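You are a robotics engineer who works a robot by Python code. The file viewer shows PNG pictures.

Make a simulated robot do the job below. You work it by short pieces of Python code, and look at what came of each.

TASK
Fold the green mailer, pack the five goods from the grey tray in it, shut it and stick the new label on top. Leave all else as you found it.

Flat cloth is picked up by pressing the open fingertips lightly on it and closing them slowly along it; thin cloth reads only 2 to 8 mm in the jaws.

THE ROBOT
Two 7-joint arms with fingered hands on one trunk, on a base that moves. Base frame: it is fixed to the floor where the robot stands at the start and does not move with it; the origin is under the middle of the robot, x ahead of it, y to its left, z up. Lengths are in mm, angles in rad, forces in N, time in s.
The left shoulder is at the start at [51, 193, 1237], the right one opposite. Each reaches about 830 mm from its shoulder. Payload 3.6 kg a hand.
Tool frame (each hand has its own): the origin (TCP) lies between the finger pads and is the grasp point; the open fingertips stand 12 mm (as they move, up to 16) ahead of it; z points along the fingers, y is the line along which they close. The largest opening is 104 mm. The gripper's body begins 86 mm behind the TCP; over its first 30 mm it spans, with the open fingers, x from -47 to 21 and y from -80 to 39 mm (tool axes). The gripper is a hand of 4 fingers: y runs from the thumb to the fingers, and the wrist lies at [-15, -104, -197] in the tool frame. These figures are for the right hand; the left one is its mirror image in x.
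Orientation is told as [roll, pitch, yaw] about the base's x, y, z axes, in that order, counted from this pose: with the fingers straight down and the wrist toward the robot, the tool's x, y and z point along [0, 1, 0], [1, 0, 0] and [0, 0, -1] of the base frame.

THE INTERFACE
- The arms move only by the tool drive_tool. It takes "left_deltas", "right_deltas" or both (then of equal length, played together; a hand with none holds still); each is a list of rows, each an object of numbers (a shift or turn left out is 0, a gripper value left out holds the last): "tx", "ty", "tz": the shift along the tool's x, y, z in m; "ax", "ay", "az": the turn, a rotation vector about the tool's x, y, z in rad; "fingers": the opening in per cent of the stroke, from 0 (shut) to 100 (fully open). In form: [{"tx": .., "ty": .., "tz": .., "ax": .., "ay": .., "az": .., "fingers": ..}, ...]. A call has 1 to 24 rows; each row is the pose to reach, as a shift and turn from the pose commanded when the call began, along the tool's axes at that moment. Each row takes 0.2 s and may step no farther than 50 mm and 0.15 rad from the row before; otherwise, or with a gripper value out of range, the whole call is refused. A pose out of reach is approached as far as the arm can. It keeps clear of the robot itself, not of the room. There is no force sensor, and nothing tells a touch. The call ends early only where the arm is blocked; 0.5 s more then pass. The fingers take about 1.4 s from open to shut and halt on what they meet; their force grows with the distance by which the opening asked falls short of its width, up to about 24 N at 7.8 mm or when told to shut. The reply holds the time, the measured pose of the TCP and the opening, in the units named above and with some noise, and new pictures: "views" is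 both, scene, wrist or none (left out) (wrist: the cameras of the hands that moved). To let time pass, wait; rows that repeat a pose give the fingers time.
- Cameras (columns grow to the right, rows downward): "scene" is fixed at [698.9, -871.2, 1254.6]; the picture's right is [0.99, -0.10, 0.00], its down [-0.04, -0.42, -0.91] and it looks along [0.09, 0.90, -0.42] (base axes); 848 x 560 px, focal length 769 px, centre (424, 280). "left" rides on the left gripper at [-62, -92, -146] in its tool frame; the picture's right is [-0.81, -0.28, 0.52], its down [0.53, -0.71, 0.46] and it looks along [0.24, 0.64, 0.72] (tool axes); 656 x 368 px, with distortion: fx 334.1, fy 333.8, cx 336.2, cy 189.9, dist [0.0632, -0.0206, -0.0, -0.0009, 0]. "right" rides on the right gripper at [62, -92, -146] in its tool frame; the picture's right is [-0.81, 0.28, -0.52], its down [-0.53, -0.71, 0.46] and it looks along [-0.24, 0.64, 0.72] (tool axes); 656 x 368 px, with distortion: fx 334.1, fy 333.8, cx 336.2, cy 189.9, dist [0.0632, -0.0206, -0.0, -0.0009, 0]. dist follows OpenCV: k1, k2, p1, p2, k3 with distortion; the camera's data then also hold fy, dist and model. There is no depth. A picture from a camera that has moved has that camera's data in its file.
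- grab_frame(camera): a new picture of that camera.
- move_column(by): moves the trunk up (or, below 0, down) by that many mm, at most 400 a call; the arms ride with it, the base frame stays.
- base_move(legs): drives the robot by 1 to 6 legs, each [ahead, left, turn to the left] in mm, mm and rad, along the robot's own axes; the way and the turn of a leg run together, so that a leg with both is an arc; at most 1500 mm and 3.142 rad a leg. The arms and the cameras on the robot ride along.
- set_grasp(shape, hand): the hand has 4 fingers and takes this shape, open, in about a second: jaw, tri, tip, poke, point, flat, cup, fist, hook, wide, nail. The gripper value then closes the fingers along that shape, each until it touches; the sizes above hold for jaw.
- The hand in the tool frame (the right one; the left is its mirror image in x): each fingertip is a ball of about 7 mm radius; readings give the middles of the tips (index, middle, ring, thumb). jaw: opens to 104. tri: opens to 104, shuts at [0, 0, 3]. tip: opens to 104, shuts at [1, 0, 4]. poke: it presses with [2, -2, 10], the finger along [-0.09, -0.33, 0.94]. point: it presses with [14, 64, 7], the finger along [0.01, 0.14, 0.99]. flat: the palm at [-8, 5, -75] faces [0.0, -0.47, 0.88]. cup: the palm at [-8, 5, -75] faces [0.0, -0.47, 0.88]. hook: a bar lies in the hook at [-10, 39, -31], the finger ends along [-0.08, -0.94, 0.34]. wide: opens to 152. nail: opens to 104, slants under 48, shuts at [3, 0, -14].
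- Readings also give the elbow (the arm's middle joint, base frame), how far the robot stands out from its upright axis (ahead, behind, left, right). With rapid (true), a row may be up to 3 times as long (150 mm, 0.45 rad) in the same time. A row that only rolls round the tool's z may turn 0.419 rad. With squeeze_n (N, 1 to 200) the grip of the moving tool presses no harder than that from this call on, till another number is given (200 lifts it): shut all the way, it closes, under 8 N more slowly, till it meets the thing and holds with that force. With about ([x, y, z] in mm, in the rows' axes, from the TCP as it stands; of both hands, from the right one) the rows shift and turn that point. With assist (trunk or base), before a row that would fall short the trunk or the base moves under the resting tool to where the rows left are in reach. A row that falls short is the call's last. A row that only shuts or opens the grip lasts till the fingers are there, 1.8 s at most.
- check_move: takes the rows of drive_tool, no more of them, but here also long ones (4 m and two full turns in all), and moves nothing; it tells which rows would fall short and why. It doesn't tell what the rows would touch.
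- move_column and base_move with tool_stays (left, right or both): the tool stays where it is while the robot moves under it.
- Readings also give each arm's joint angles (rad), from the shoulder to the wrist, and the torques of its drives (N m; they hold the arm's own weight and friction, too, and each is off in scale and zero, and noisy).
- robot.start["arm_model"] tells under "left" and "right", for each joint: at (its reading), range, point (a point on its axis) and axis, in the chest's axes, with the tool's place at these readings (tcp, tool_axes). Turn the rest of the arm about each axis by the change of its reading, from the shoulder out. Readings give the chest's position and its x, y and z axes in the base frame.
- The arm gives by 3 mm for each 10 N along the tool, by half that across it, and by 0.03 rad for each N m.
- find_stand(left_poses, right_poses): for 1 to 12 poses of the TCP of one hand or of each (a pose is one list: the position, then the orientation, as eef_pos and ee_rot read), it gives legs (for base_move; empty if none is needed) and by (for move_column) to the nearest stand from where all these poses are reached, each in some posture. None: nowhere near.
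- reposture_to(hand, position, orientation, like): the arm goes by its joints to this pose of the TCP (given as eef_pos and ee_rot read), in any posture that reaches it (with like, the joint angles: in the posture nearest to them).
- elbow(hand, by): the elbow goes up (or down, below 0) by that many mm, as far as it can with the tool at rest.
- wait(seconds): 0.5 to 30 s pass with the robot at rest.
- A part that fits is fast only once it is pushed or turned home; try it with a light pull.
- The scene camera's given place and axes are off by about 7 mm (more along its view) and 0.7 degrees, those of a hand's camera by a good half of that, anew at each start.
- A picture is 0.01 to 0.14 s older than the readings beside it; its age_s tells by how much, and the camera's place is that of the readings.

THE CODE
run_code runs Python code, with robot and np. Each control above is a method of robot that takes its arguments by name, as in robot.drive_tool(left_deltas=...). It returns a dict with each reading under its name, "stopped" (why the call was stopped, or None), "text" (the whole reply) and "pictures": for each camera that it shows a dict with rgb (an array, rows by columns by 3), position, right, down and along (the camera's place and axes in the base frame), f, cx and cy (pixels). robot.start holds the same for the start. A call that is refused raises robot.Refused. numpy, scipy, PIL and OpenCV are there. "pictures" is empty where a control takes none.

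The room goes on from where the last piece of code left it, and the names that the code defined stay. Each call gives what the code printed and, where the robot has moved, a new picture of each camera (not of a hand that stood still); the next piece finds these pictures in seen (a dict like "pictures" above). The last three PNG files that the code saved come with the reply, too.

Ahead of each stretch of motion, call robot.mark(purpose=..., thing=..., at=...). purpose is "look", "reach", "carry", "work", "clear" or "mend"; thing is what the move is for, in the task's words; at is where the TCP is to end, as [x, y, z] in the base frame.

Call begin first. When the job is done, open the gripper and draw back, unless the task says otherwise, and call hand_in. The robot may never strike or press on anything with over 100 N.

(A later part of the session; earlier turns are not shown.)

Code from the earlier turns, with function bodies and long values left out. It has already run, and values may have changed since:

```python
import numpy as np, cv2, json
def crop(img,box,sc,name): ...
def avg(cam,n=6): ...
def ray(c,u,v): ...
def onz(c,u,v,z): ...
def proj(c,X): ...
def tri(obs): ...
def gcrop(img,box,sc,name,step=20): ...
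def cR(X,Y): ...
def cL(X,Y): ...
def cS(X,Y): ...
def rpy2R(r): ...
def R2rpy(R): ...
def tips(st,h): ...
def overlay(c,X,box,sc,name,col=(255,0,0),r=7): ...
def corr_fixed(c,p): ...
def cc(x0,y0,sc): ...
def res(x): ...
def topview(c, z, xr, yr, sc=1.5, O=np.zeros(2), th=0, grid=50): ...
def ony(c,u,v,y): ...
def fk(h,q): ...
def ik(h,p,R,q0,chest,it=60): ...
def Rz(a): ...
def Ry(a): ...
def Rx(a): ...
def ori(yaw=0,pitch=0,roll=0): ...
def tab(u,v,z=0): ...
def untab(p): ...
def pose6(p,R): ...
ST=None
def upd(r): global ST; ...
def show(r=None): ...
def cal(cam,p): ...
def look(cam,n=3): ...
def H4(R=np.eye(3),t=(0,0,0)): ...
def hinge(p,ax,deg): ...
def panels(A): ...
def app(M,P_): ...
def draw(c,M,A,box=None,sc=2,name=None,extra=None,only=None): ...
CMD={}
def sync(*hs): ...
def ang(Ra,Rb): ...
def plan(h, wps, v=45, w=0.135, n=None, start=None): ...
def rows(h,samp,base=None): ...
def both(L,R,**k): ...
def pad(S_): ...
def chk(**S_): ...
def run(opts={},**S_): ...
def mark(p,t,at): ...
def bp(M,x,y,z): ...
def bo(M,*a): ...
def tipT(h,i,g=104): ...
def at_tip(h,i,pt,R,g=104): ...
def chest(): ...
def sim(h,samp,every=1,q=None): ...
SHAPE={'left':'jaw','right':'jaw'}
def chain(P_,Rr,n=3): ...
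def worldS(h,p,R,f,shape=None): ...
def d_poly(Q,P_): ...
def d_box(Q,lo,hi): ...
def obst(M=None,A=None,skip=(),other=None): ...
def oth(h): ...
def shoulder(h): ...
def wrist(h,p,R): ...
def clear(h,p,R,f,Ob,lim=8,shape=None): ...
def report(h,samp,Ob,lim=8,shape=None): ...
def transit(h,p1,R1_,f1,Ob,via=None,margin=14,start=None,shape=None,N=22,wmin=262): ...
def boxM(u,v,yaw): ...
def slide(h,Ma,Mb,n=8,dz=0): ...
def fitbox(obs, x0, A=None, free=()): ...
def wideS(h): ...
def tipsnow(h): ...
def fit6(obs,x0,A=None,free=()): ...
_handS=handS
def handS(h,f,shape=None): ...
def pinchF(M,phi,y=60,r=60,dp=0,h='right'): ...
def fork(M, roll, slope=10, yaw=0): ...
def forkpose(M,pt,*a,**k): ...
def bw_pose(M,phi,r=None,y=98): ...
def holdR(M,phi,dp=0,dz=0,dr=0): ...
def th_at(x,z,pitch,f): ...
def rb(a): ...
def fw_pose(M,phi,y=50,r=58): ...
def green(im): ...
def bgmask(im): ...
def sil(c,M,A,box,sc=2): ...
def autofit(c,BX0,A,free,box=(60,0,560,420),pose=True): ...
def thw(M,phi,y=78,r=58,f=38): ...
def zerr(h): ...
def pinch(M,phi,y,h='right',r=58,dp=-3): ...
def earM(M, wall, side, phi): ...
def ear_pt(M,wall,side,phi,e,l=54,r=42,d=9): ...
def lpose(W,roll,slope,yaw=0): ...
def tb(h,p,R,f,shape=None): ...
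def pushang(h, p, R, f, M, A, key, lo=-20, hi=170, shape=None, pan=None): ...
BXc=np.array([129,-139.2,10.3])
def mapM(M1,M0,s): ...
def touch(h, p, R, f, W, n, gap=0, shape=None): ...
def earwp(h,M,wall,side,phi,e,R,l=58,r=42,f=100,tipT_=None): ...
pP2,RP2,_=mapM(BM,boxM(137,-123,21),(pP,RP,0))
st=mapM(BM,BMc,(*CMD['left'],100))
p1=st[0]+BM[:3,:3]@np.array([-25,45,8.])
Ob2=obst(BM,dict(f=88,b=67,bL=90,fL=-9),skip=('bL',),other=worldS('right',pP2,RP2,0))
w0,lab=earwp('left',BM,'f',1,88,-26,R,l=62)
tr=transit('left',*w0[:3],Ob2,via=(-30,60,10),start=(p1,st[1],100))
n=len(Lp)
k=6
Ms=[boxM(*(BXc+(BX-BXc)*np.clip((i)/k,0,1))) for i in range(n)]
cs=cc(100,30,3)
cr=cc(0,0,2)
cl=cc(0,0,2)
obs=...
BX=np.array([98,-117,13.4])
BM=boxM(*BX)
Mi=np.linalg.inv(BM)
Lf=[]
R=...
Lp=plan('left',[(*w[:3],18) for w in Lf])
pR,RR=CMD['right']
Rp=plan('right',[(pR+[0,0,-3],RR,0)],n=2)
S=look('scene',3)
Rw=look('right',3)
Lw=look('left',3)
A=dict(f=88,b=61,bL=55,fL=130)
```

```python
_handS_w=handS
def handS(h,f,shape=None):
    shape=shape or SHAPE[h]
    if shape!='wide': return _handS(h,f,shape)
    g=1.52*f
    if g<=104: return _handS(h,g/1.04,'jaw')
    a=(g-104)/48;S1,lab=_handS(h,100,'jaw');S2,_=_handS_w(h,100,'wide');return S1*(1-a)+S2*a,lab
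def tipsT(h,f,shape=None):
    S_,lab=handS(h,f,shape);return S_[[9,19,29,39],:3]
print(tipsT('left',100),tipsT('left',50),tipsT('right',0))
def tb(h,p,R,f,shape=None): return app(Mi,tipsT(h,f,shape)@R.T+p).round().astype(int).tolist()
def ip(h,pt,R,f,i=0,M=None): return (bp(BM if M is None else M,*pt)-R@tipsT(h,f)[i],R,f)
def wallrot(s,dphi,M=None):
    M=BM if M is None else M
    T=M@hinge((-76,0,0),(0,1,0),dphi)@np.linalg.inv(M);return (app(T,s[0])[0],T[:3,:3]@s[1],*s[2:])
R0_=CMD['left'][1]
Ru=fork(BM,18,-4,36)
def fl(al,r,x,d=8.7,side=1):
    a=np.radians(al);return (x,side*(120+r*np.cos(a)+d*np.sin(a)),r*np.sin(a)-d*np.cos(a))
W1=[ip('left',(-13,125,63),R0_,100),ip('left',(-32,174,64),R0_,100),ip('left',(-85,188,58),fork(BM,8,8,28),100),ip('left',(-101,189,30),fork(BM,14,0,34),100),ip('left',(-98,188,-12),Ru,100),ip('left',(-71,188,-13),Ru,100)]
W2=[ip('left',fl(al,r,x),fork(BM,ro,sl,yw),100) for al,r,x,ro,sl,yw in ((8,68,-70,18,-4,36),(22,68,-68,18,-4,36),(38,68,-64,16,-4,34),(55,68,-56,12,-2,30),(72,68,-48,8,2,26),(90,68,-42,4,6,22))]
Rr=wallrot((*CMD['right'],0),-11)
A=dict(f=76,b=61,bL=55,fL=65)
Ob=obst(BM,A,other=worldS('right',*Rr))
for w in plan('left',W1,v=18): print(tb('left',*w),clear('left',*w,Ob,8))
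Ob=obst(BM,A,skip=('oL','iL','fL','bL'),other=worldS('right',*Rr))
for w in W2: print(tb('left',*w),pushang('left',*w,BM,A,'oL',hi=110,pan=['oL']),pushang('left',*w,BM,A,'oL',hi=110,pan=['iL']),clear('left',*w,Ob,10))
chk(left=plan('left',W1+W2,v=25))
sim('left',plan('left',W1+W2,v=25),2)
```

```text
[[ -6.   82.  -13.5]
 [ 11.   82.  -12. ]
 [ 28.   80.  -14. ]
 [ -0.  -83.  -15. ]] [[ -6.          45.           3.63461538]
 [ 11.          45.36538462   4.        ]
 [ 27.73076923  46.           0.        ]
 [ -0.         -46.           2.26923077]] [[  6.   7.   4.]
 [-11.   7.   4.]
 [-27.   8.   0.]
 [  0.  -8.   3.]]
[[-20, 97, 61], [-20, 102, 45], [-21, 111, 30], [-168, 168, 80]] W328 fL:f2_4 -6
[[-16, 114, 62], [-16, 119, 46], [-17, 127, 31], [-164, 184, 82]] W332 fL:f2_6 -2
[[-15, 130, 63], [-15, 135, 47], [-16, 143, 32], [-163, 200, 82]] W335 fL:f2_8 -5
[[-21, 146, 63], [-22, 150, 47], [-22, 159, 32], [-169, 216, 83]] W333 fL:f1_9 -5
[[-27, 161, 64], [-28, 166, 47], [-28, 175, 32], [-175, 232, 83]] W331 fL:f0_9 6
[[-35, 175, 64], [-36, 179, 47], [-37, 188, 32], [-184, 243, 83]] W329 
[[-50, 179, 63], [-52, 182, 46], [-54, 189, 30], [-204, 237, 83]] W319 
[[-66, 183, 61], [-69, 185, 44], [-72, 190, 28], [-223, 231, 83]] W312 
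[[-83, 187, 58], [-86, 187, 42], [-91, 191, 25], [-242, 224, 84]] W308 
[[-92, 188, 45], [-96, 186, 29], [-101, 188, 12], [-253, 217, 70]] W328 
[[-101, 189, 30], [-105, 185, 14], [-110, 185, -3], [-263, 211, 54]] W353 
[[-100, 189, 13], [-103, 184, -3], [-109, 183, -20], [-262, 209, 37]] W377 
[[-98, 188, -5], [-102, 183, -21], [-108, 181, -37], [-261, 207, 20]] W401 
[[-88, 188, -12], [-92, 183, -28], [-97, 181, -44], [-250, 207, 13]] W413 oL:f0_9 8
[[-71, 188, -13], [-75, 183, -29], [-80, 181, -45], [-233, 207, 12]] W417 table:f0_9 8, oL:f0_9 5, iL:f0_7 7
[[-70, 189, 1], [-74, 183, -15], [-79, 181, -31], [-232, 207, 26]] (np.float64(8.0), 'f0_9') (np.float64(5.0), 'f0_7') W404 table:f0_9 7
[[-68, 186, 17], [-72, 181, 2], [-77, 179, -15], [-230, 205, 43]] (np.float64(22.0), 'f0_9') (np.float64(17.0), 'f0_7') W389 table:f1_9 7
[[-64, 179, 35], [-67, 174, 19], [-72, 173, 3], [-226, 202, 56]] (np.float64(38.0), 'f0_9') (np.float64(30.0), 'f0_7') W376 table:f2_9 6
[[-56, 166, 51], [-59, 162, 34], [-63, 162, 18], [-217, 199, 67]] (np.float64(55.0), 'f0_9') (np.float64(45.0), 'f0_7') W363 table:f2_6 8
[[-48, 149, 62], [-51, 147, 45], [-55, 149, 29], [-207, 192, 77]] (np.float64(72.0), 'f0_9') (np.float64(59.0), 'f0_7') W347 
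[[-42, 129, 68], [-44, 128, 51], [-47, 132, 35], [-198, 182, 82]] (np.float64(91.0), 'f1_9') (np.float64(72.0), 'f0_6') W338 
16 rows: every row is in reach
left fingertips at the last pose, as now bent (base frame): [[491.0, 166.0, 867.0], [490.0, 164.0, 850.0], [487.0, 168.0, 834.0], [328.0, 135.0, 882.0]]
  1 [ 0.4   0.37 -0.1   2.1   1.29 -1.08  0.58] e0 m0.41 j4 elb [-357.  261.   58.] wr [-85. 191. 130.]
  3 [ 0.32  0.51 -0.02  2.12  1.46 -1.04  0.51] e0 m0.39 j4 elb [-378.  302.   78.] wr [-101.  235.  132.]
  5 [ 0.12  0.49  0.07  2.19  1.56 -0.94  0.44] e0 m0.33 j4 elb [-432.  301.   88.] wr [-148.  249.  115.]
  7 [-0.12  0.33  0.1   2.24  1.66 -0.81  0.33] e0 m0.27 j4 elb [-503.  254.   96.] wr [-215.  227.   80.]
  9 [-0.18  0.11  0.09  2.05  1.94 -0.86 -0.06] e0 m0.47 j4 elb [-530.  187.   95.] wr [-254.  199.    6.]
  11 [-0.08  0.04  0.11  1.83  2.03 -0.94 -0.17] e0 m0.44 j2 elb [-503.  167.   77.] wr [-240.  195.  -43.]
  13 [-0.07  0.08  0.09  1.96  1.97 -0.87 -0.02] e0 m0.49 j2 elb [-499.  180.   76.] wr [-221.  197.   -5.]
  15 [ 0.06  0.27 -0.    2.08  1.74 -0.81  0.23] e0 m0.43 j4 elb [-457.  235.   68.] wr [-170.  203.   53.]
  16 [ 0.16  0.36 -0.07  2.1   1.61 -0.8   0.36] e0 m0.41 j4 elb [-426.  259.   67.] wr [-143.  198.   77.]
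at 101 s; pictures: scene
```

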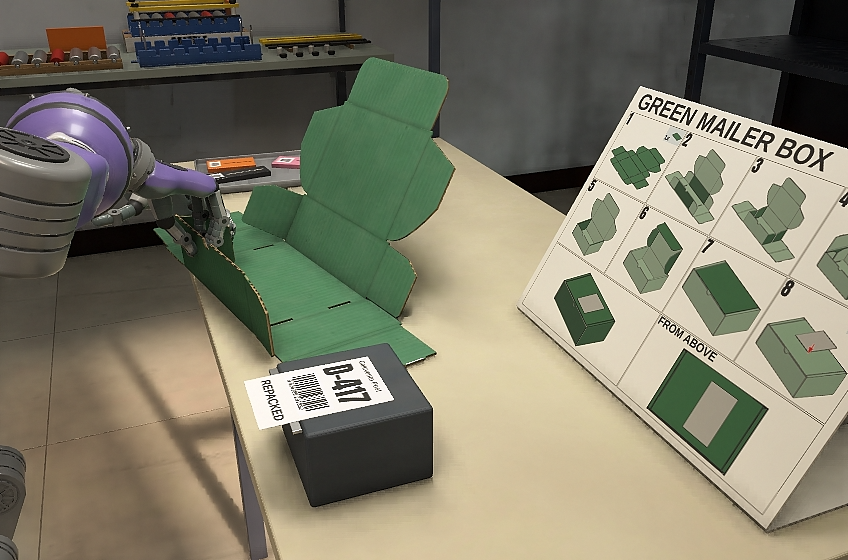

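```python
W2[-1]=ip('left',fl(91,68,-42),fork(BM,4,6,22),100)
La=plan('left',[(*w,30) for w in W1[:4]]+[(*w,22) for w in W1[4:]])
Ra=[(*CMD['right'],0)]*2+plan('right',[Rr],n=3)
mark('reach','mailer: left side flap',La[-1][0])
run(left=La,right=Ra)
Rw=look('right',2);Lw=look('left',2)
draw(Rw,BM,dict(f=76,b=61,bL=55,fL=65),(0,0,656,368),2,'r.png',extra=tips(ST,'left'))
print(app(Mi,tips(ST,'left')).round(1),zerr('right'))
```

```text
left err [-2.3  0.3 -2.7] ang 0.008 gap 152.0 q [-0.05  0.18 -0.    1.8   2.19 -0.83 -0.25] elb [-490.  204.   77.]
right err [-0.8 -0.   1.5] ang 0.008 gap 0.3 q [ 1.53  0.86 -1.62  2.44  0.02 -1.24  1.33] elb [-165. -453.  233.]
[[ -72.9  189.7  -15.7]
 [ -75.3  184.4  -31.3]
 [ -77.5  183.6  -49.2]
 [-235.4  208.9    8.8]] 1.5204997723686802
at 104 s; pictures: scene, right, left, r.png
```

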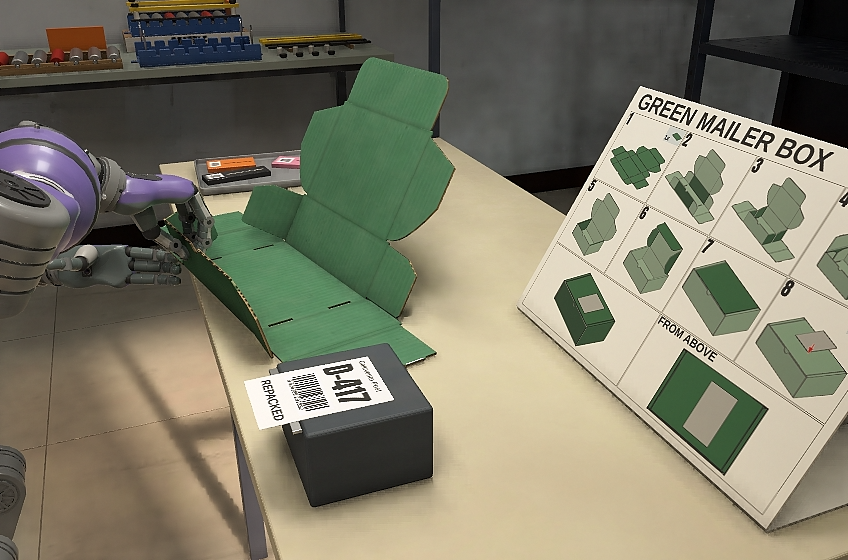

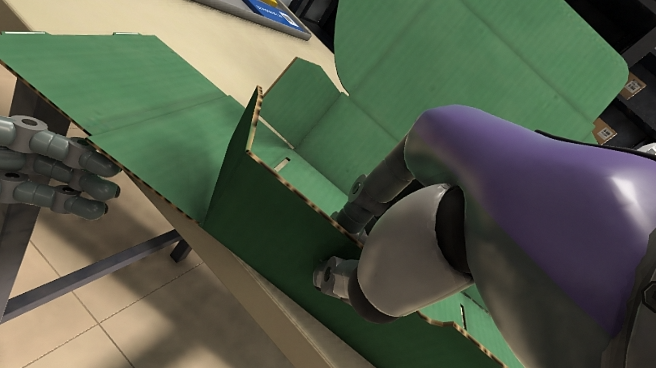

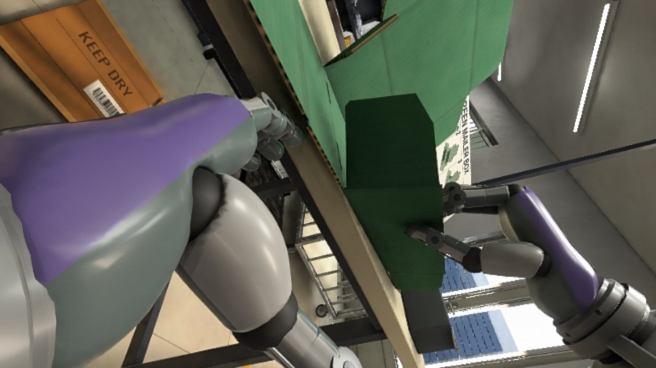

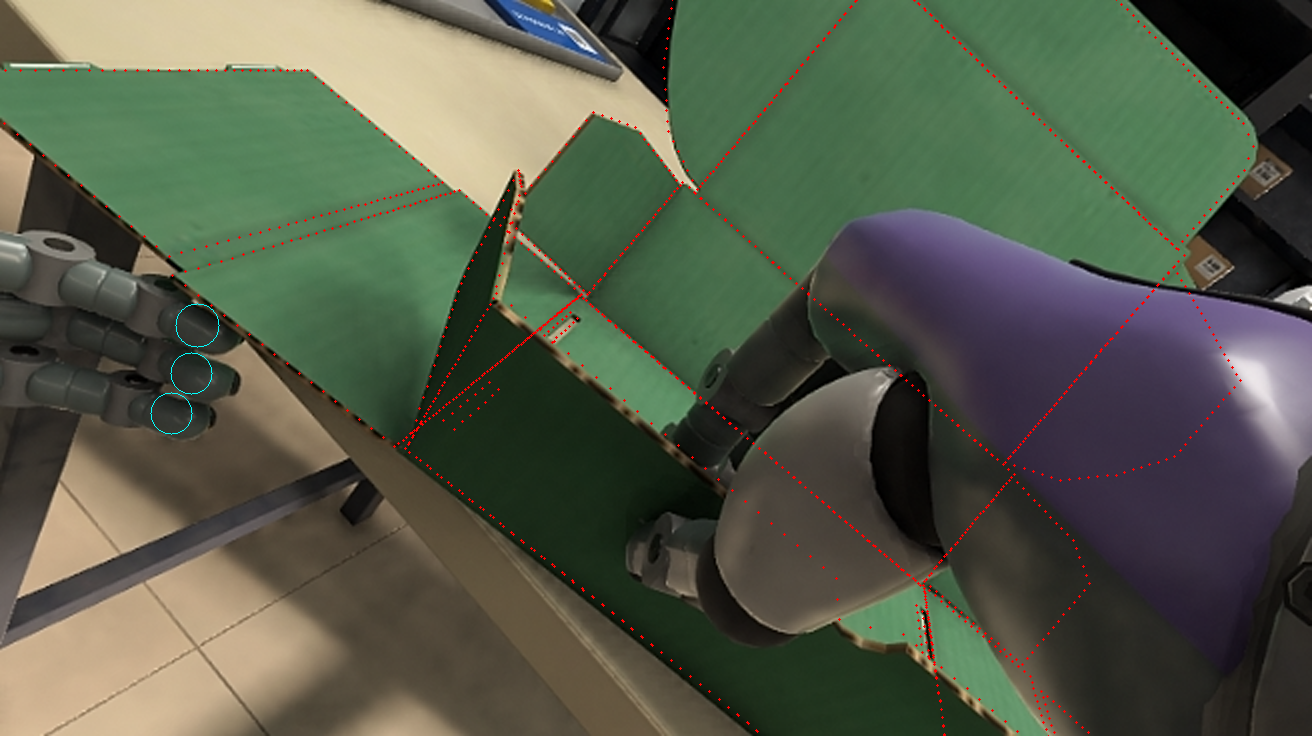

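```python
dx=BM[:3,0]*4
Lp=plan('left',[(w[0]+dx,w[1],100,14) for w in W2])
mark('work','mailer: raise the left side flap',Lp[-1][0])
run(left=Lp)
S=look('scene',3);Rw=look('right',2);Lw=look('left',2)
A=dict(f=76,b=61,bL=90,fL=90,oL=91)
draw(S,BM,A,(100,30,500,400),3,'s.png');draw(Rw,BM,A,(0,0,656,368),2,'r.png',extra=tips(ST,'left'))
print(app(Mi,tips(ST,'left')).round(1),zerr('right'))
```

```text
left err [-0.4 -0.5 -0.6] ang 0.005 gap 151.9 q [ 0.22  0.62 -0.27  2.1   1.81 -0.52  0.3 ] elb [-402.  324.   96.]
[[ -38.   128.2   69.3]
 [ -38.4  128.3   50.7]
 [ -38.4  132.6   33.5]
 [-194.4  180.7   81.5]] -0.07950022763134257
at 106 s; pictures: scene, left, s.png, r.png
```

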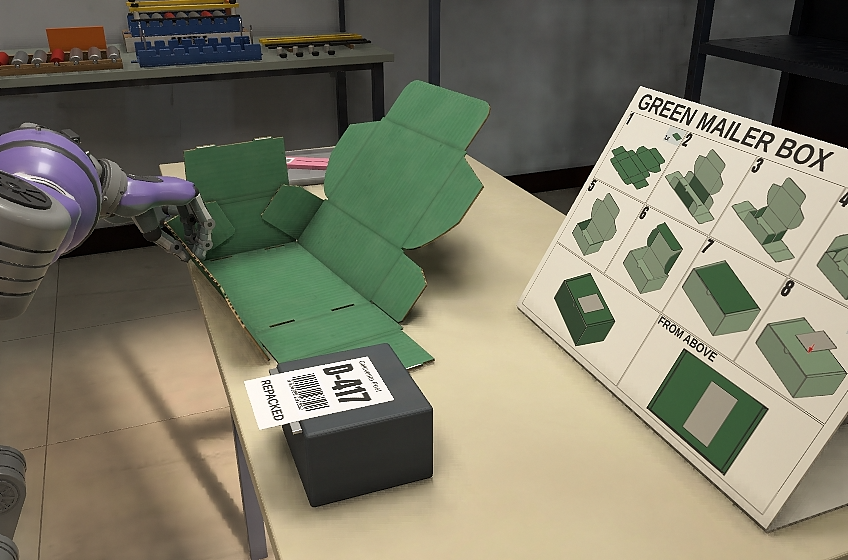

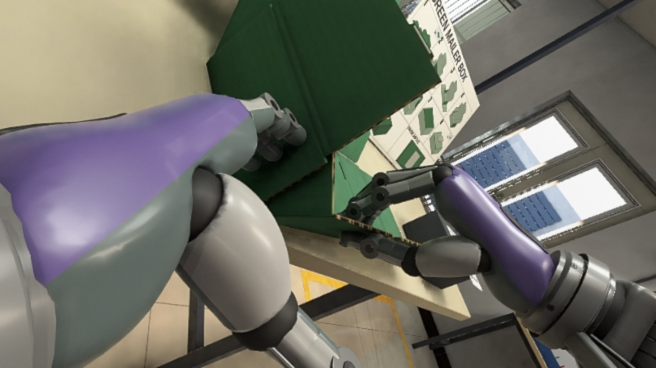

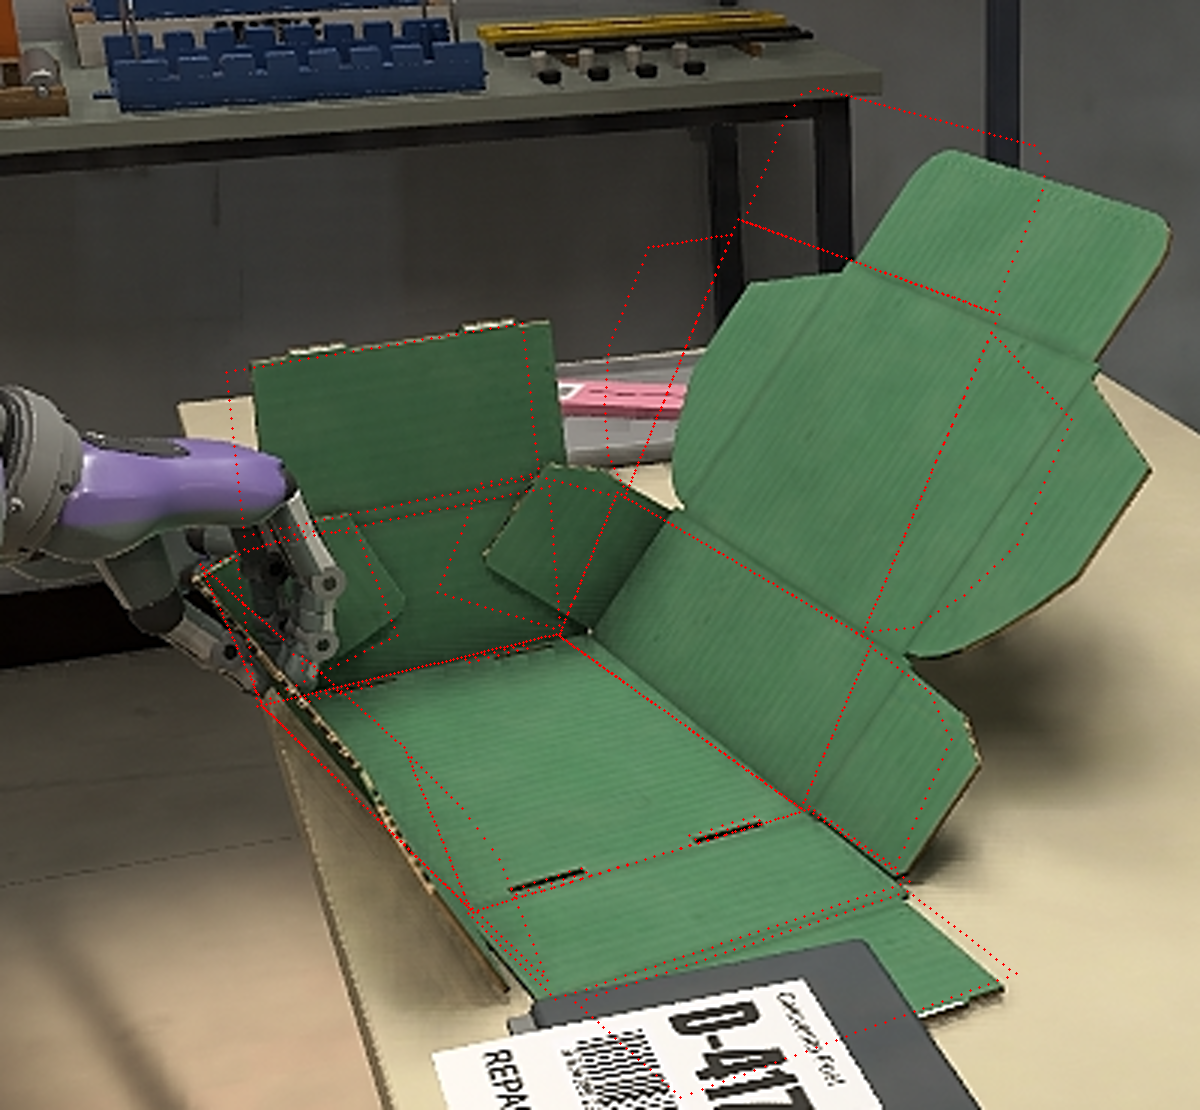

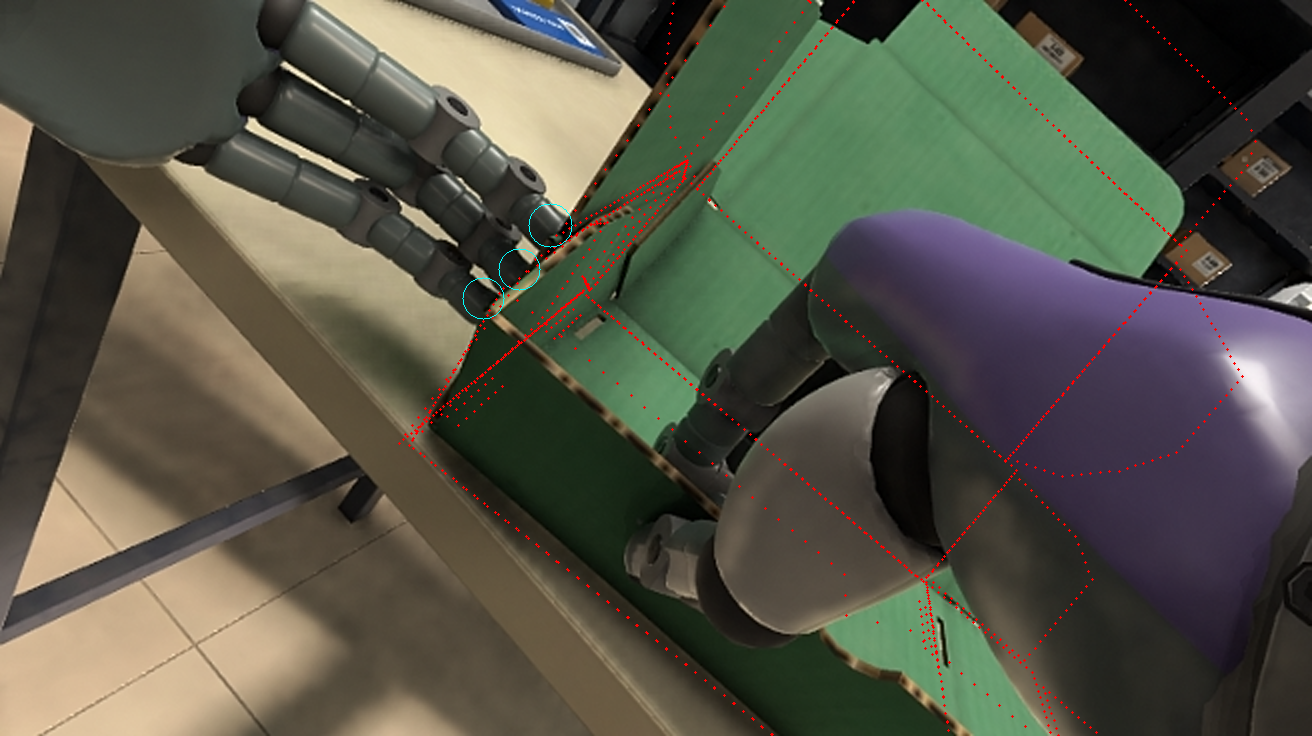

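```python
cs=cc(100,30,3);cr=cc(0,0,2);cl=cc(0,0,1)
obs=[(S,cs(1003,988),'iR',2),(S,cs(908,895),'oR',2),(S,cs(1150,467),'dR',4),(S,cs(1098,362),'lid',1),(S,cs(750,284),'dL',4),(S,cs(980,765),'bR',2),(S,cs(906,875),'bR',1),
(S,cs(252,364),'iL',3),(S,cs(551,322),'iL',2),(S,cs(485,555),'bL',1),(S,cs(552,466),'bL',2),(S,cs(680,510),'bL',4),(S,cs(195,578),'fL',4),(S,cs(509,992),'fR',1),(S,cs(430,885),'fR',2),(Rw,cr(488,314),'fL',4),(Rw,cr(428,428),'base',3),(Lw,cl(440,82),'iL',3),(Lw,cl(334,215),'fL',4),(Lw,cl(207,65),'base',2),(S,cs(403,600),'fL',1)]
x=fitbox(obs,[105,-120,12],dict(f=65,b=48,bL=90,fL=90,oL=91,fR=-7),('f','b','bL','lid','fL','oL','iL'))
x6,M6=fit6(obs,[105,-120,12],dict(f=65,b=48,bL=90,fL=90,oL=91,fR=-7),('f','b','bL','lid','fL','oL','iL'))
print(ST['right_fingertips'],ST['right_joint torques'],ST['left_joint torques'])
```

```text
[ 105.2 -121.    10.1   64.9   47.3   87.4    3.9   78.6   83.     8.8] res [ 1.6  1.7  1.   0.1 -0.   1.4 -2.3  2.2 -0.2 -0.1  0.5 -0.  -2.2  2.
 -0.7  0.1 -0.8 -0.6 -0.3  1.3 -0.  -1.1 -0.6  1.   2.2  0.3  2.1  2.8
  2.6  3.2 -0.9 -2.9  1.6 -2.8  0.   0.5 -1.4  1.8  0.2  1.6 -0.4  0.9]
[ 1.049e+02 -1.222e+02  9.900e+00  1.200e+00  1.000e-01 -5.000e-01
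  6.460e+01  4.710e+01  8.660e+01  3.800e+00  7.850e+01  9.260e+01
 -1.010e+01] res [ 1.2 -0.2  0.7 -1.3  0.1  0.1 -2.   1.4  0.5  0.8  0.3 -1.4 -2.4  0.7
 -0.5  0.1 -0.5 -0.4 -0.3  1.2  0.1 -1.2 -0.2  1.4  2.   0.3  1.2  1.2
  1.3  1.2 -0.8 -2.8  2.7 -2.   0.   0.3 -0.9  2.2  1.4  2.6 -0.3  0.9]
[[6.1, 5.2, 4.6], [-8.5, 2.8, 3.0], [-27.2, -1.1, -1.0], [1.2, -8.1, 1.7]] [7.55, 0.93, 5.76, 7.7, -0.44, 1.11, -0.04] [3.57, 3.51, 2.82, 4.69, 0.44, 0.22, -0.06]
at 106 s; pictures: none, as the robot has not moved
```

```python
BX=np.array([105,-121.5,10.]);BM=boxM(*BX);Mi=np.linalg.inv(BM)
def ikbest(h,p,R,seeds=None):
    best=None
    for q0 in seeds or [ST[h+'_joint angles'],[0.5,0.5,-0.2,2,1,-1,0.5],[1.5,.8,-1.5,2.2,0,-1.2,1.3],[1.2,1.5,-1.2,1.8,-1,-1,0],[1.2,1.5,-1.2,1.8,1,-1,0],[1.0,1.2,-.8,1.8,2,-1,-1]]:
        q,e,mg,P_=ik(h,p,R,q0,chest(),80)
        t,Rt,_,_=fk(h,q);cp,cR_=chest();ea=ang(cR_@Rt,R)
        sc=min(mg.min(),.4)-e/10-ea*10
        if best is None or sc>best[0]+.02: best=(sc,q,e,ea,mg,P_)
    sc,q,e,ea,mg,P_=best
    return '%s e%.0f/%.2f m%.2f j%d W%.0f elb%s'%(q.round(2),e,ea,mg.min(),mg.argmin()+1,np.linalg.norm(wrist(h,p,R)-shoulder(h)),untab(P_[3]).round())
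def Bpose(M,h,roll=12,slope=10,yaw=0,pt=(87,100,62),f=100):
    sg=1 if h=='left' else -1
    # tool z toward the box along -sg*y, tool y along +x
    z=np.array([0,-sg,0.]);y=np.array([1.,0,0]);R=np.array([np.cross(y,z),y,z]).T
    R=Rz(sg*yaw)@Rx(sg*slope)@Ry(roll)@R
    R=M[:3,:3]@R
    return bp(M,pt[0],sg*pt[1],pt[2])-R@tipsT(h,f,'jaw')[0],R,f
for bx in ((95,-30,0),(95,-30,-10),(95,-30,10),(110,0,0)):
    M=boxM(*bx);print(bx)
    b=Bpose(M,'right');print(' B   ',ikbest('right',*b[:2]))
    for nm,pt,yw,pi in (('roll0',(0,170,120),-90,-50),('roll1',(0,120,45),-90,0),('roll1b',(0,120,45),-75,0),('earp',(-10,-118,45),-90,0)):
        print(' L',nm,ikbest('left',bp(M,*pt),bo(M,yw,pi)))
    print(' R roll',ikbest('right',bp(M,0,-120,45),bo(M,90,0)))
```

```text
(95, -30, 0)
 B    [ 1.66  0.98 -1.78  1.64  0.78  0.29  2.06] e0/0.00 m0.79 j3 W429 elb[-176. -477.  264.]
 L roll0 [ 1.59  0.93 -1.35  1.12 -0.18  1.37  1.28] e0/0.00 m0.64 j6 W561 elb[-165.  383.  256.]
 L roll1 [ 1.47  0.73 -0.96  1.51  1.64 -1.32 -0.99] e0/0.00 m0.69 j6 W473 elb[-139.  340.  221.]
 L roll1b [ 1.38  0.77 -0.89  1.65  1.49 -1.22 -0.68] e0/0.00 m0.79 j6 W438 elb[-158.  352.  210.]
 L earp [ 1.61  0.21 -1.19  1.35  1.4  -1.16 -0.6 ] e0/0.00 m0.61 j2 W485 elb[-72. 188. 217.]
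 R roll [ 1.64  0.74 -1.24  1.51  1.76 -1.16 -0.96] e0/0.00 m0.84 j6 W471 elb[-125. -424.  252.]
(95, -30, -10)
 B    [ 0.97  0.97 -0.95  1.85  0.87 -0.07  1.7 ] e0/0.00 m0.66 j4 W378 elb[-254. -479.  184.]
 L roll0 [ 1.72  0.59 -1.43  0.52 -0.22  1.8   1.25] e0/0.00 m0.21 j6 W622 elb[-94. 300. 255.]
 L roll1 [ 1.58  0.63 -1.04  1.29  1.73 -1.42 -1.23] e0/0.00 m0.59 j6 W516 elb[-112.  314.  234.]
 L roll1b [ 1.48  0.69 -0.95  1.45  1.6  -1.3  -0.94] e0/0.00 m0.71 j6 W482 elb[-132.  330.  219.]
 L earp [ 1.61  0.21 -1.2   1.37  1.49 -1.22 -0.76] e0/0.00 m0.61 j2 W489 elb[-71. 189. 219.]
 R roll [ 1.65  0.84 -1.31  1.71  1.66 -1.01 -0.68] e0/0.00 m0.80 j4 W427 elb[-143. -448.  261.]
(95, -30, 10)
 B    [ 1.82  0.83 -1.97  1.4   0.49  0.54  2.41] e0/0.00 m0.59 j7 W482 elb[-136. -448.  280.]
 L roll0 [ 0.85  0.57  0.03  1.49  2.04 -1.48 -1.29] e0/0.00 m0.52 j6 W498 elb[-240.  320.  113.]
 L roll1 [ 1.37  0.8  -0.9   1.7   1.53 -1.23 -0.73] e0/0.00 m0.77 j6 W429 elb[-165.  359.  211.]
 L roll1b [ 1.3   0.84 -0.86  1.83  1.35 -1.15 -0.4 ] e0/0.00 m0.68 j4 W394 elb[-181.  368.  206.]
 L earp [ 1.61  0.21 -1.18  1.34  1.3  -1.12 -0.43] e0/0.00 m0.61 j2 W482 elb[-72. 187. 217.]
 R roll [ 1.92  0.64 -1.65  1.29 -1.02  1.12  1.85] e0/0.00 m0.89 j6 W514 elb[ -91. -399.  304.]
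(110, 0, 0)
 B    [ 1.66  0.89 -1.76  1.61  0.87  0.24  1.98] e0/0.00 m0.81 j3 W433 elb[-157. -459.  256.]
 L roll0 [ 1.62  0.87 -1.36  0.92 -0.18  1.52  1.28] e0/0.00 m0.49 j6 W588 elb[-150.  370.  257.]
 L roll1 [ 1.49  0.74 -0.95  1.41  1.68 -1.36 -1.09] e0/0.00 m0.65 j6 W494 elb[-139.  343.  226.]
 L roll1b [ 1.39  0.79 -0.86  1.55  1.54 -1.25 -0.79] e0/0.00 m0.76 j6 W459 elb[-159.  356.  214.]
 L earp [ 1.6   0.26 -1.15  1.34  1.44 -1.19 -0.68] e0/0.00 m0.66 j2 W490 elb[-74. 204. 218.]
 R roll [ 1.66  0.63 -1.24  1.43  1.73 -1.17 -0.93] e0/0.00 m0.84 j6 W484 elb[-107. -398.  248.]
at 106 s; pictures: none, as the robot has not moved
```

```python
BXt=np.array([118,-45,6.]);BMt=boxM(*BXt)
pR,RR=CMD['right']
Rend=mapM(BMt,BM,(pR+[0,0,3],RR,0))
pl,Rl,_=pinch(BMt,66,-15,'left',r=56.5,dp=4)
print('L pinch',ikbest('left',pl,Rl));print('R end',ikbest('right',*Rend[:2]))
Lh=(tab(-60,200,175),bo(BMt,-25,-25,-25),55)
L1=(CMD['left'][0]+BM[:3,:3]@np.array([-35,40,8.]),CMD['left'][1],100)
L2=(CMD['left'][0]+BM[:3,:3]@np.array([-70,62,30.]),CMD['left'][1],90)
Lp=plan('left',[L1,L2,Lh],v=38)
n=len(Lp);print(n)
Rp=[(pR+[0,0,1.5],RR,0),(pR+[0,0,3],RR,0)]+plan('right',[Rend],start=(pR+[0,0,3],RR,0),n=5)
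S_=pad(dict(left=Lp,right=Rp))
for i,(l,r_) in enumerate(zip(S_['left'],S_['right'])):
    M=boxM(*(BX+(BXt-BX)*np.clip((i-1)/5,0,1)))
    print(i,untab(l[0]).round(),clear('left',*l,obst(M,dict(f=65,b=50,bL=75,fL=75,oL=45),other=worldS('right',*r_)),15))
chk(left=Lp,right=Rp)
sim('left',Lp,3)
```

```text
L pinch [ 0.62 -0.02 -0.83  2.17 -0.65 -1.52  0.66] e0/0.00 m0.34 j4 W293 elb[-301.  123.   43.]
R end [ 1.29  0.48 -1.35  2.26 -0.02 -1.49  1.12] e0/0.00 m0.25 j4 W257 elb[-147. -353.  148.]
12
0 [-80.  15.  78.] W327 oL:f1_6 -6, iL:f1_6 -5
1 [-109.   32.   90.] W311 
2 [-129.   45.  105.] W294 
3 [-122.   62.  113.] W286 
4 [-114.   80.  120.] W280 
5 [-106.   97.  128.] W274 
6 [-98. 114. 136.] W271 
7 [-91. 131. 144.] W268 
8 [-83. 148. 152.] W266 
9 [-75. 166. 159.] W265 
10 [-68. 183. 167.] W265 
11 [-60. 200. 175.] W265 
12 rows: every row is in reach
left fingertips at the last pose, as now bent (base frame): [[420.0, 330.0, 1022.0], [425.0, 346.0, 1015.0], [429.0, 363.0, 1012.0], [272.0, 346.0, 950.0]]
right fingertips at the last pose, as now bent (base frame): [[482.0, 166.0, 852.0], [490.0, 152.0, 853.0], [496.0, 135.0, 856.0], [475.0, 154.0, 850.0]]
  1 [ 0.07  0.61 -0.13  2.17  1.85 -0.6   0.25] e0 m0.35 j4 elb [-436.  326.  105.] wr [-168.  220.   83.]
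  4 [-0.16  0.56  0.23  2.36  1.82 -0.79  0.23] e0 m0.15 j4 elb [-493.  323.  130.] wr [-209.  267.  136.]
  7 [-0.1   0.63  0.46  2.42  1.72 -0.92  0.2 ] e0 m0.10 j4 elb [-473.  344.  136.] wr [-194.  306.  201.]
  10 [-0.05  0.71  0.65  2.43  1.66 -1.    0.07] e0 m0.08 j4 elb [-453.  367.  148.] wr [-187.  333.  257.]
  12 [-0.03  0.76  0.75  2.43  1.62 -1.03 -0.05] e0 m0.08 j4 elb [-443.  380.  157.] wr [-187.  346.  287.]
at 106 s; pictures: scene
```

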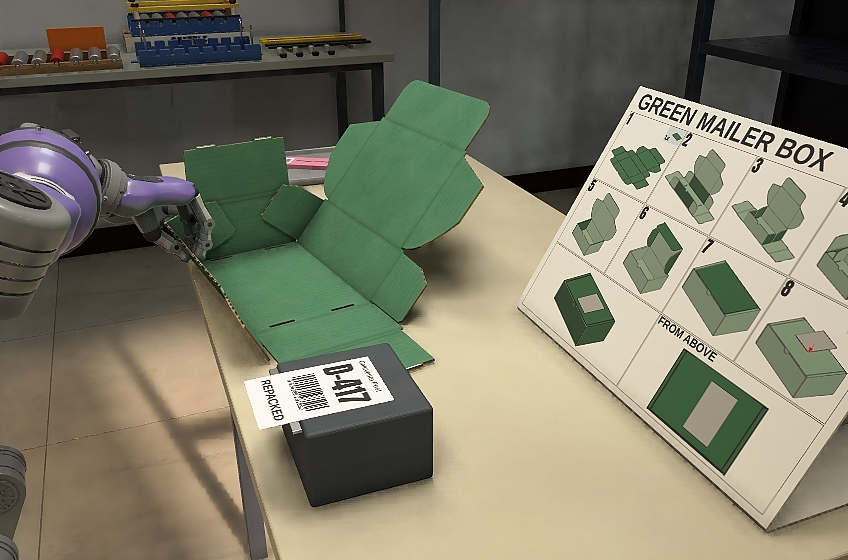

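```python
def mir(s,M=None):
    M=BM if M is None else M;Rb=M[:3,:3];p=app(np.linalg.inv(M),s[0])[0]*[1,-1,1]
    return (app(M,p)[0],Rb@np.diag([1,-1,1.])@Rb.T@s[1]@np.diag([-1,1,1.]),*s[2:])
def sideR(M,h,roll=12,slope=10,yaw=0): return Bpose(M,h,roll,slope,yaw)[1]
At=dict(f=65,b=50,bL=75,fL=75,oL=45,fR=-7)
# right: carry, open, leave
Ropen=(Rend[0],Rend[1],34)
Rup=(Rend[0]+BMt[:3,:3]@np.array([-22,-8,52.]),Rend[1],60)
Rs_=sideR(BMt,'right',-3,15,-8)
Rstart=ip('right',(-135,-172,55),Rs_,100,M=BMt)
Ob=obst(BMt,At)
trR=transit('right',*Rstart,Ob,start=Rup,margin=22)
Rp=[(pR+[0,0,1.5],RR,0),(pR+[0,0,3],RR,0)]+plan('right',[Rend],start=(pR+[0,0,3],RR,0),n=5)+[Ropen]*2+plan('right',[Rup]+trR,start=Ropen,v=40)
pl,Rl,_=pinch(BMt,66,-15,'left',r=56.5,dp=4)
Lh2=(pl+BMt[:3,:3]@np.array([-16,0,52.]),Rl,40)
Lm=(tab(-50,185,165),bo(BMt,-22,-24,-22),55)
Lp=plan('left',[L1,L2,Lm],n=11)+plan('left',[(tab(-20,80,150),bo(BMt,-12,-22,-8),45),Lh2],start=Lm,n=len(Rp)-11)
print(len(Rp),len(Lp))
S_=pad(dict(left=Lp,right=Rp))
for i,(l,r_) in enumerate(zip(S_['left'],S_['right'])):
    M=boxM(*(BX+(BXt-BX)*np.clip((i-1)/5,0,1)))
    print(i,untab(l[0]).round(),clear('left',*l,obst(M,At,other=worldS('right',*r_)),25),'|',untab(r_[0]).round(),clear('right',*r_,obst(M,At),15))
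chk(left=Lp,right=Rp)
sim('left',Lp,3);sim('right',Rp,3)
```

```text
right transit worst 0.6
21 21
0 [-88.  21.  80.] W325 oL:f1_7 -2, iL:f1_6 1 | [ -1. -88.  54.] W209 f:th_9 -3
1 [-126.   39.  100.] W300  | [ -1. -88.  56.] W208 f:th_9 -3
2 [-123.   55.  109.] W287  | [  2. -71.  56.] W215 f:th_9 -3
3 [-114.   71.  116.] W277  | [  5. -54.  56.] W224 f:th_9 -3
4 [-105.   87.  123.] W268  | [  8. -38.  56.] W234 f:th_9 -3
5 [-96. 104. 130.] W260  | [ 11. -21.  56.] W245 f:th_9 -3
6 [-87. 120. 137.] W254  | [15. -4. 56.] W257 f:th_9 -3
7 [-78. 136. 144.] W248  | [15. -4. 56.] W257 f:th_6 12
8 [-68. 152. 151.] W243  | [15. -4. 56.] W257 f:th_6 12
9 [-59. 169. 158.] W239  | [  2. -10.  88.] W232 
10 [-50. 185. 165.] W235  | [  0. -17. 105.] W222 
11 [-43. 160. 161.] W197  | [ 15. -26.  98.] W237 
12 [-36. 135. 158.] W164  | [ 20. -44.  97.] W243 
13 [-29. 111. 154.] W139  | [ 13. -70. 101.] W242 
14 [-22.  86. 151.] W128  | [  -6. -101.  107.] W239 
15 [-17.  60. 144.] W134  | [ -30. -133.  110.] W245 
16 [-12.  33. 136.] W151  | [ -56. -164.  109.] W262 
17 [ -8.   7. 128.] W175  | [ -74. -192.  100.] W294 
18 [ -4. -19. 121.] W204  | [ -79. -215.   85.] W337 
19 [  1. -46. 113.] W235  | [ -70. -233.   67.] W389 
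20 [  5. -72. 105.] W269  | [ -54. -250.   48.] W445 fR:f1_6 10
21 rows: left hand would fall short: row 12, 13, 14, 15, 16, 17, 18, 19, 20, 21 (row 12: joint 4 at its end (1 is at the shoulder); short by 23.0 mm and 0.07 rad; the last pose is in reach with the trunk moved by -50.0 mm; with assist the robot looks for a place from which the rows are in reach)
left fingertips at the last pose, as now bent (base frame): [[559.0, 104.0, 944.0], [555.0, 123.0, 944.0], [549.0, 139.0, 948.0], [409.0, 65.0, 889.0]]
right fingertips at the last pose, as now bent (base frame): [[483.0, -90.0, 852.0], [485.0, -95.0, 837.0], [486.0, -104.0, 822.0], [474.0, -100.0, 847.0]]
  1 [ 0.03  0.61 -0.09  2.18  1.87 -0.62  0.22] e0 m0.33 j4 elb [-446.  327.  109.] wr [-175.  227.   84.]
  4 [-0.16  0.61  0.26  2.39  1.76 -0.77  0.26] e0 m0.12 j4 elb [-487.  337.  137.] wr [-205.  272.  152.]
  7 [-0.11  0.71  0.47  2.46  1.59 -0.85  0.27] e0 m0.05 j4 elb [-465.  363.  150.] wr [-192.  300.  219.]
  10 [-0.07  0.8   0.63  2.5   1.45 -0.91  0.18] e0 m0.01 j4 elb [-447.  386.  166.] wr [-187.  313.  271.]
  13 [ 0.11  0.91  0.32  2.51  0.78 -1.01  0.64] e75 m0.00 j4 elb [-400.  403.  171.] wr [-161.  269.  264.]
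  16 [ 0.76  0.7  -0.57  2.51  0.12 -1.61  0.91] e80 m0.00 j4 elb [-267.  339.  115.] wr [-135.  120.  251.]
  19 [ 0.81  0.22 -0.84  2.5  -0.36 -1.8   0.71] e0 m0.02 j4 elb [-244.  196.   61.] wr [-170.    8.  268.]
  21 [ 0.69 -0.08 -0.86  2.29 -0.67 -1.7   0.57] e0 m0.23 j4 elb [-281.  103.   50.] wr [-161.  -63.  255.]
  1 [ 1.46  0.86 -1.55  2.44  0.04 -1.24  1.27] e0 m0.08 j4 elb [-171. -452.  220.] wr [-145. -164.  208.]
  4 [ 1.33  0.7  -1.4   2.38  0.03 -1.36  1.17] e0 m0.13 j4 elb [-163. -413.  179.] wr [-140. -127.  209.]
  7 [ 1.26  0.47 -1.33  2.26 -0.02 -1.49  1.1 ] e0 m0.25 j4 elb [-152. -351.  142.] wr [-134.  -70.  209.]
  10 [ 1.23  0.45 -1.23  2.36  0.01 -1.6   1.02] e0 m0.15 j4 elb [-155. -346.  136.] wr [-147.  -76.  241.]
  13 [ 1.24  0.68 -1.02  2.33  0.47 -1.29  1.08] e0 m0.18 j4 elb [-171. -411.  169.] wr [ -90. -149.  260.]
  16 [ 0.93  1.27 -0.8   2.41  0.9  -0.54  1.04] e0 m0.10 j4 elb [-290. -526.  257.] wr [-117. -295.  238.]
  19 [ 1.28  1.58 -1.5   2.13  2.86 -0.42 -1.15] e48 m0.00 j5 elb [-335. -547.  334.] wr [-140. -422.  160.]
  21 [ 0.23  1.05 -0.16  1.73  2.57 -0.91 -0.49] e0 m0.29 j5 elb [-372. -503.  190.] wr [-107. -465.   80.]
at 106 s; pictures: scene
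```

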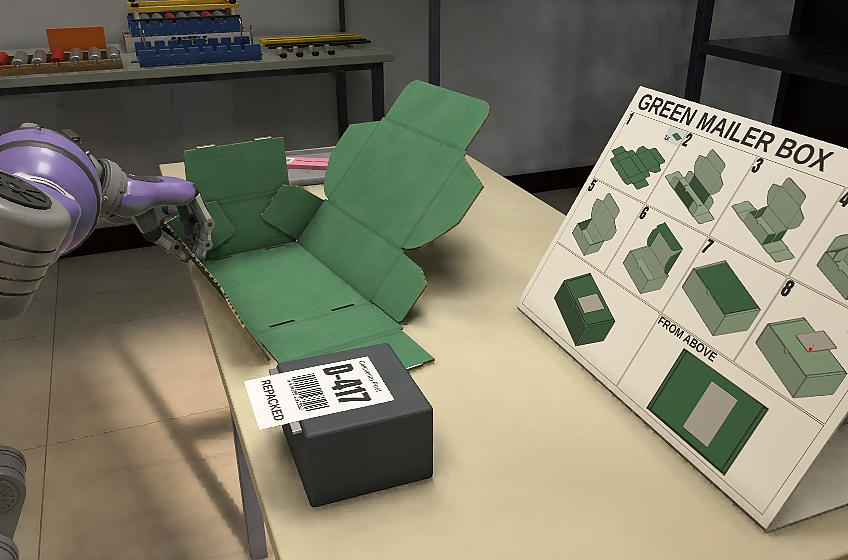

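```python
S_h,lab=handS('right',100,'jaw');print([(l,s.round().tolist()) for l,s in zip(lab[40:],S_h[40:])])
Lm=(tab(-35,135,150),bo(BMt,-42,-30,-20),55)
ObL=obst(BMt,At)
trL=transit('left',*Lh2,ObL,start=Lm,margin=20,wmin=245)
Lp=plan('left',[L1,L2,Lm],n=10)+plan('left',trL,start=Lm,n=len(Rp)-10)
S_=pad(dict(left=Lp,right=Rp))
for i,(l,r_) in enumerate(zip(S_['left'],S_['right'])):
    M=boxM(*(BX+(BXt-BX)*np.clip((i-1)/5,0,1)))
    print(i,untab(l[0]).round(),clear('left',*l,obst(M,At,other=worldS('right',*r_)),35))
chk(left=Lp,right=Rp)
sim('left',Lp,3)
```

```text
[('palm', [7.0, 22.0, -88.0, 17.0]), ('palm', [7.0, -2.0, -104.0, 18.0]), ('palm', [-12.0, 22.0, -88.0, 17.0]), ('palm', [-12.0, -2.0, -104.0, 18.0]), ('palm', [-30.0, 22.0, -88.0, 17.0]), ('palm', [-30.0, -2.0, -104.0, 18.0]), ('palm', [0.0, -28.0, -118.0, 21.0]), ('palm', [-26.0, -28.0, -118.0, 21.0]), ('wr1', [-15.0, -55.0, -132.0, 34.0]), ('wr2', [-15.0, -85.0, -172.0, 42.0]), ('wr3', [-15.0, -137.0, -241.0, 55.0]), ('cam', [62.0, -92.0, -146.0, 28.0])]
left transit worst 0.1
0 [-93.  25.  81.] W323 oL:f1_8 3, iL:f0_6 5
1 [-129.   43.  104.] W296 
2 [-118.   54.  110.] W293 
3 [-106.   66.  115.] W291 iL:f2_3 34
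4 [-94.  77. 121.] W289 iL:f2_3 33
5 [-82.  89. 127.] W288 
6 [-70. 100. 133.] W286 
7 [-59. 112. 138.] W286 
8 [-47. 123. 144.] W285 
9 [-35. 135. 150.] W284 
10 [-17. 109. 147.] W266 
11 [  1.  83. 143.] W253 
12 [ 20.  59. 136.] W247 
13 [ 39.  34. 129.] W245 f:th_9 26, fL:th_9 28
14 [ 55.   9. 122.] W245 f:th_9 25
15 [ 64. -15. 119.] W245 f:th_9 27
16 [ 64. -33. 119.] W244 f:th_9 26
17 [ 57. -47. 118.] W246 f:th_9 23
18 [ 43. -57. 116.] W249 f:th_9 19
19 [ 25. -65. 111.] W256 f:th_9 23
20 [  5. -72. 105.] W269 
21 rows: every row is in reach
left fingertips at the last pose, as now bent (base frame): [[559.0, 104.0, 944.0], [555.0, 123.0, 944.0], [549.0, 139.0, 948.0], [409.0, 65.0, 889.0]]
right fingertips at the last pose, as now bent (base frame): [[483.0, -90.0, 852.0], [485.0, -95.0, 837.0], [486.0, -104.0, 822.0], [474.0, -100.0, 847.0]]
  1 [ 0.    0.61 -0.07  2.2   1.89 -0.63  0.21] e0 m0.32 j4 elb [-453.  328.  113.] wr [-181.  231.   86.]
  4 [-0.07  0.6   0.22  2.34  1.79 -0.83  0.14] e0 m0.17 j4 elb [-468.  332.  123.] wr [-186.  272.  149.]
  7 [ 0.09  0.68  0.32  2.35  1.69 -0.94 -0.03] e0 m0.16 j4 elb [-424.  355.  125.] wr [-153.  295.  206.]
  10 [ 0.21  0.79  0.36  2.35  1.61 -0.97 -0.28] e0 m0.17 j4 elb [-390.  381.  141.] wr [-133.  307.  254.]
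  13 [ 0.55  0.74 -0.13  2.38  0.95 -0.92  0.28] e0 m0.13 j4 elb [-315.  358.  119.] wr [-103.  209.  248.]
  16 [ 0.83  0.44 -0.51  2.31  0.34 -1.25  0.61] e0 m0.20 j4 elb [-239.  270.   85.] wr [-80.  94. 251.]
  19 [ 0.93  0.21 -0.81  2.31 -0.16 -1.65  0.79] e0 m0.20 j4 elb [-209.  195.   76.] wr [-117.   -6.  263.]
  21 [ 0.76 -0.03 -0.91  2.29 -0.62 -1.76  0.64] e0 m0.23 j4 elb [-261.  119.   53.] wr [-161.  -63.  255.]
at 106 s; pictures: scene
```

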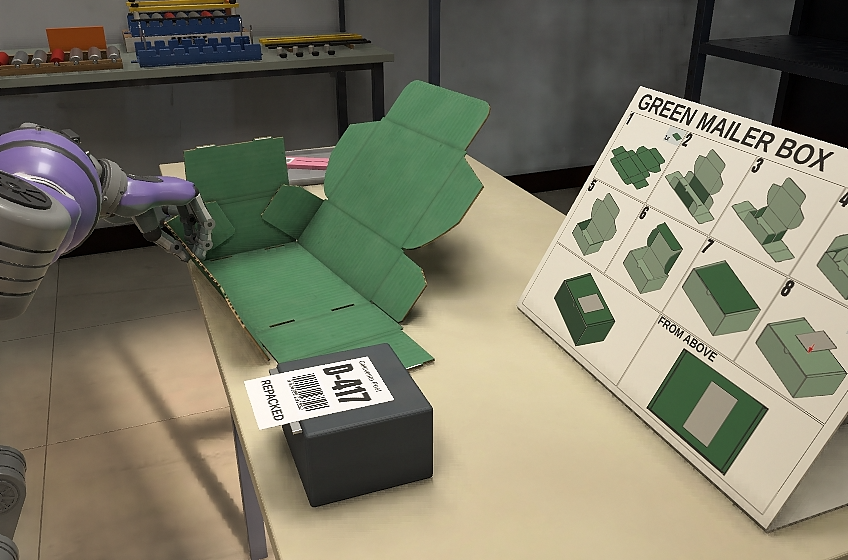

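```python
def steps(h,P_):
    a=[CMD[h]]+list(P_);return round(max(np.linalg.norm(x[0]-y[0]) for x,y in zip(a,a[1:])),1),round(max(ang(x[1],y[1]) for x,y in zip(a,a[1:])),3)
print(steps('left',Lp),steps('right',Rp))
assert max(steps('left',Lp)[1],steps('right',Rp)[1])<0.15
mark('carry','mailer',Rend[0])
ok=run(left=Lp[:7],right=Rp[:7])
if ok:
    mark('reach','mailer: front wall (left hand), front-right ear (right hand)',Lp[-1][0])
    run(left=Lp[7:],right=Rp[7:])
S=look('scene',3);Rw=look('right',2);Lw=look('left',2)
draw(S,BMt,At,(100,30,500,400),3,'s.png');draw(Rw,BMt,At,(0,0,656,368),2,'r.png');draw(Lw,BMt,At,(0,0,656,368),2,'l.png')
```

```text
(np.float64(54.3), np.float64(0.163)) (np.float64(40.0), np.float64(0.135))
Traceback (most recent call last):
  File "code89", line 4, in <module>
    assert max(steps('left',Lp)[1],steps('right',Rp)[1])<0.15
           ^^^^^^^^^^^^^^^^^^^^^^^^^^^^^^^^^^^^^^^^^^^^^^^^^^
AssertionError
at 106 s; pictures: none, as the robot has not moved
```

```python
La=plan('left',[L1,L2,Lm],v=42,w=.14);Lb_=plan('left',trL,start=Lm,n=12)
Lp=La+Lb_;print(len(La),len(Lp))
Rp2=Rp[:9]+plan('right',[Rup]+trR,start=Ropen,n=len(Lp)-9)
print(steps('left',Lp),steps('right',Rp2))
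for i,(l,r_) in enumerate(zip(Lp,Rp2)):
    M=boxM(*(BX+(BXt-BX)*np.clip((i-1)/5,0,1)))
    c=clear('left',*l,obst(M,At,other=worldS('right',*r_)),15)
    if len(c)>5: print(i,c)
assert max(steps('left',Lp)[1],steps('right',Rp2)[1])<0.15 and steps('left',Lp)[0]<50
mark('carry','mailer',Rend[0])
ok=run(left=Lp[:7],right=Rp2[:7])
if ok:
    mark('reach','mailer: front wall (left hand), front-right ear (right hand)',Lp[-1][0])
    run(left=Lp[7:],right=Rp2[7:])
S=look('scene',3);Rw=look('right',2);Lw=look('left',2)
draw(S,BMt,At,(100,30,500,400),3,'s.png');draw(Rw,BMt,At,(0,0,656,368),2,'r.png');draw(Lw,BMt,At,(0,0,656,368),2,'l.png')
```

```text
12 24
(np.float64(41.6), np.float64(0.139)) (np.float64(34.8), np.float64(0.107))
0 W326 oL:f1_7 -6, iL:f1_6 -3
left err [-0.1  0.6 -1.5] ang 0.006 gap 113.0 q [-0.05  0.86  0.22  2.34  1.87 -0.68 -0.04] elb [-436.  391.  171.]
right err [ 1.3 -0.8 -0.8] ang 0.005 gap 0.3 q [ 1.54  0.5  -1.61  2.26  0.06 -1.48  1.37] elb [-110. -362.  201.]
left err [-1.1 -0.4 -0.1] ang 0.002 gap 59.8 q [ 0.88  0.07 -1.    2.29 -0.52 -1.85  0.8 ] elb [-224.  151.   68.]
right err [-0.3 -0.3 -1. ] ang 0.007 gap 101.8 q [ 0.2   0.86  0.03  1.74  2.31 -1.03 -0.31] elb [-390. -471.  147.]
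at 115 s; pictures: scene, right, left, s.png, r.png, l.png
```

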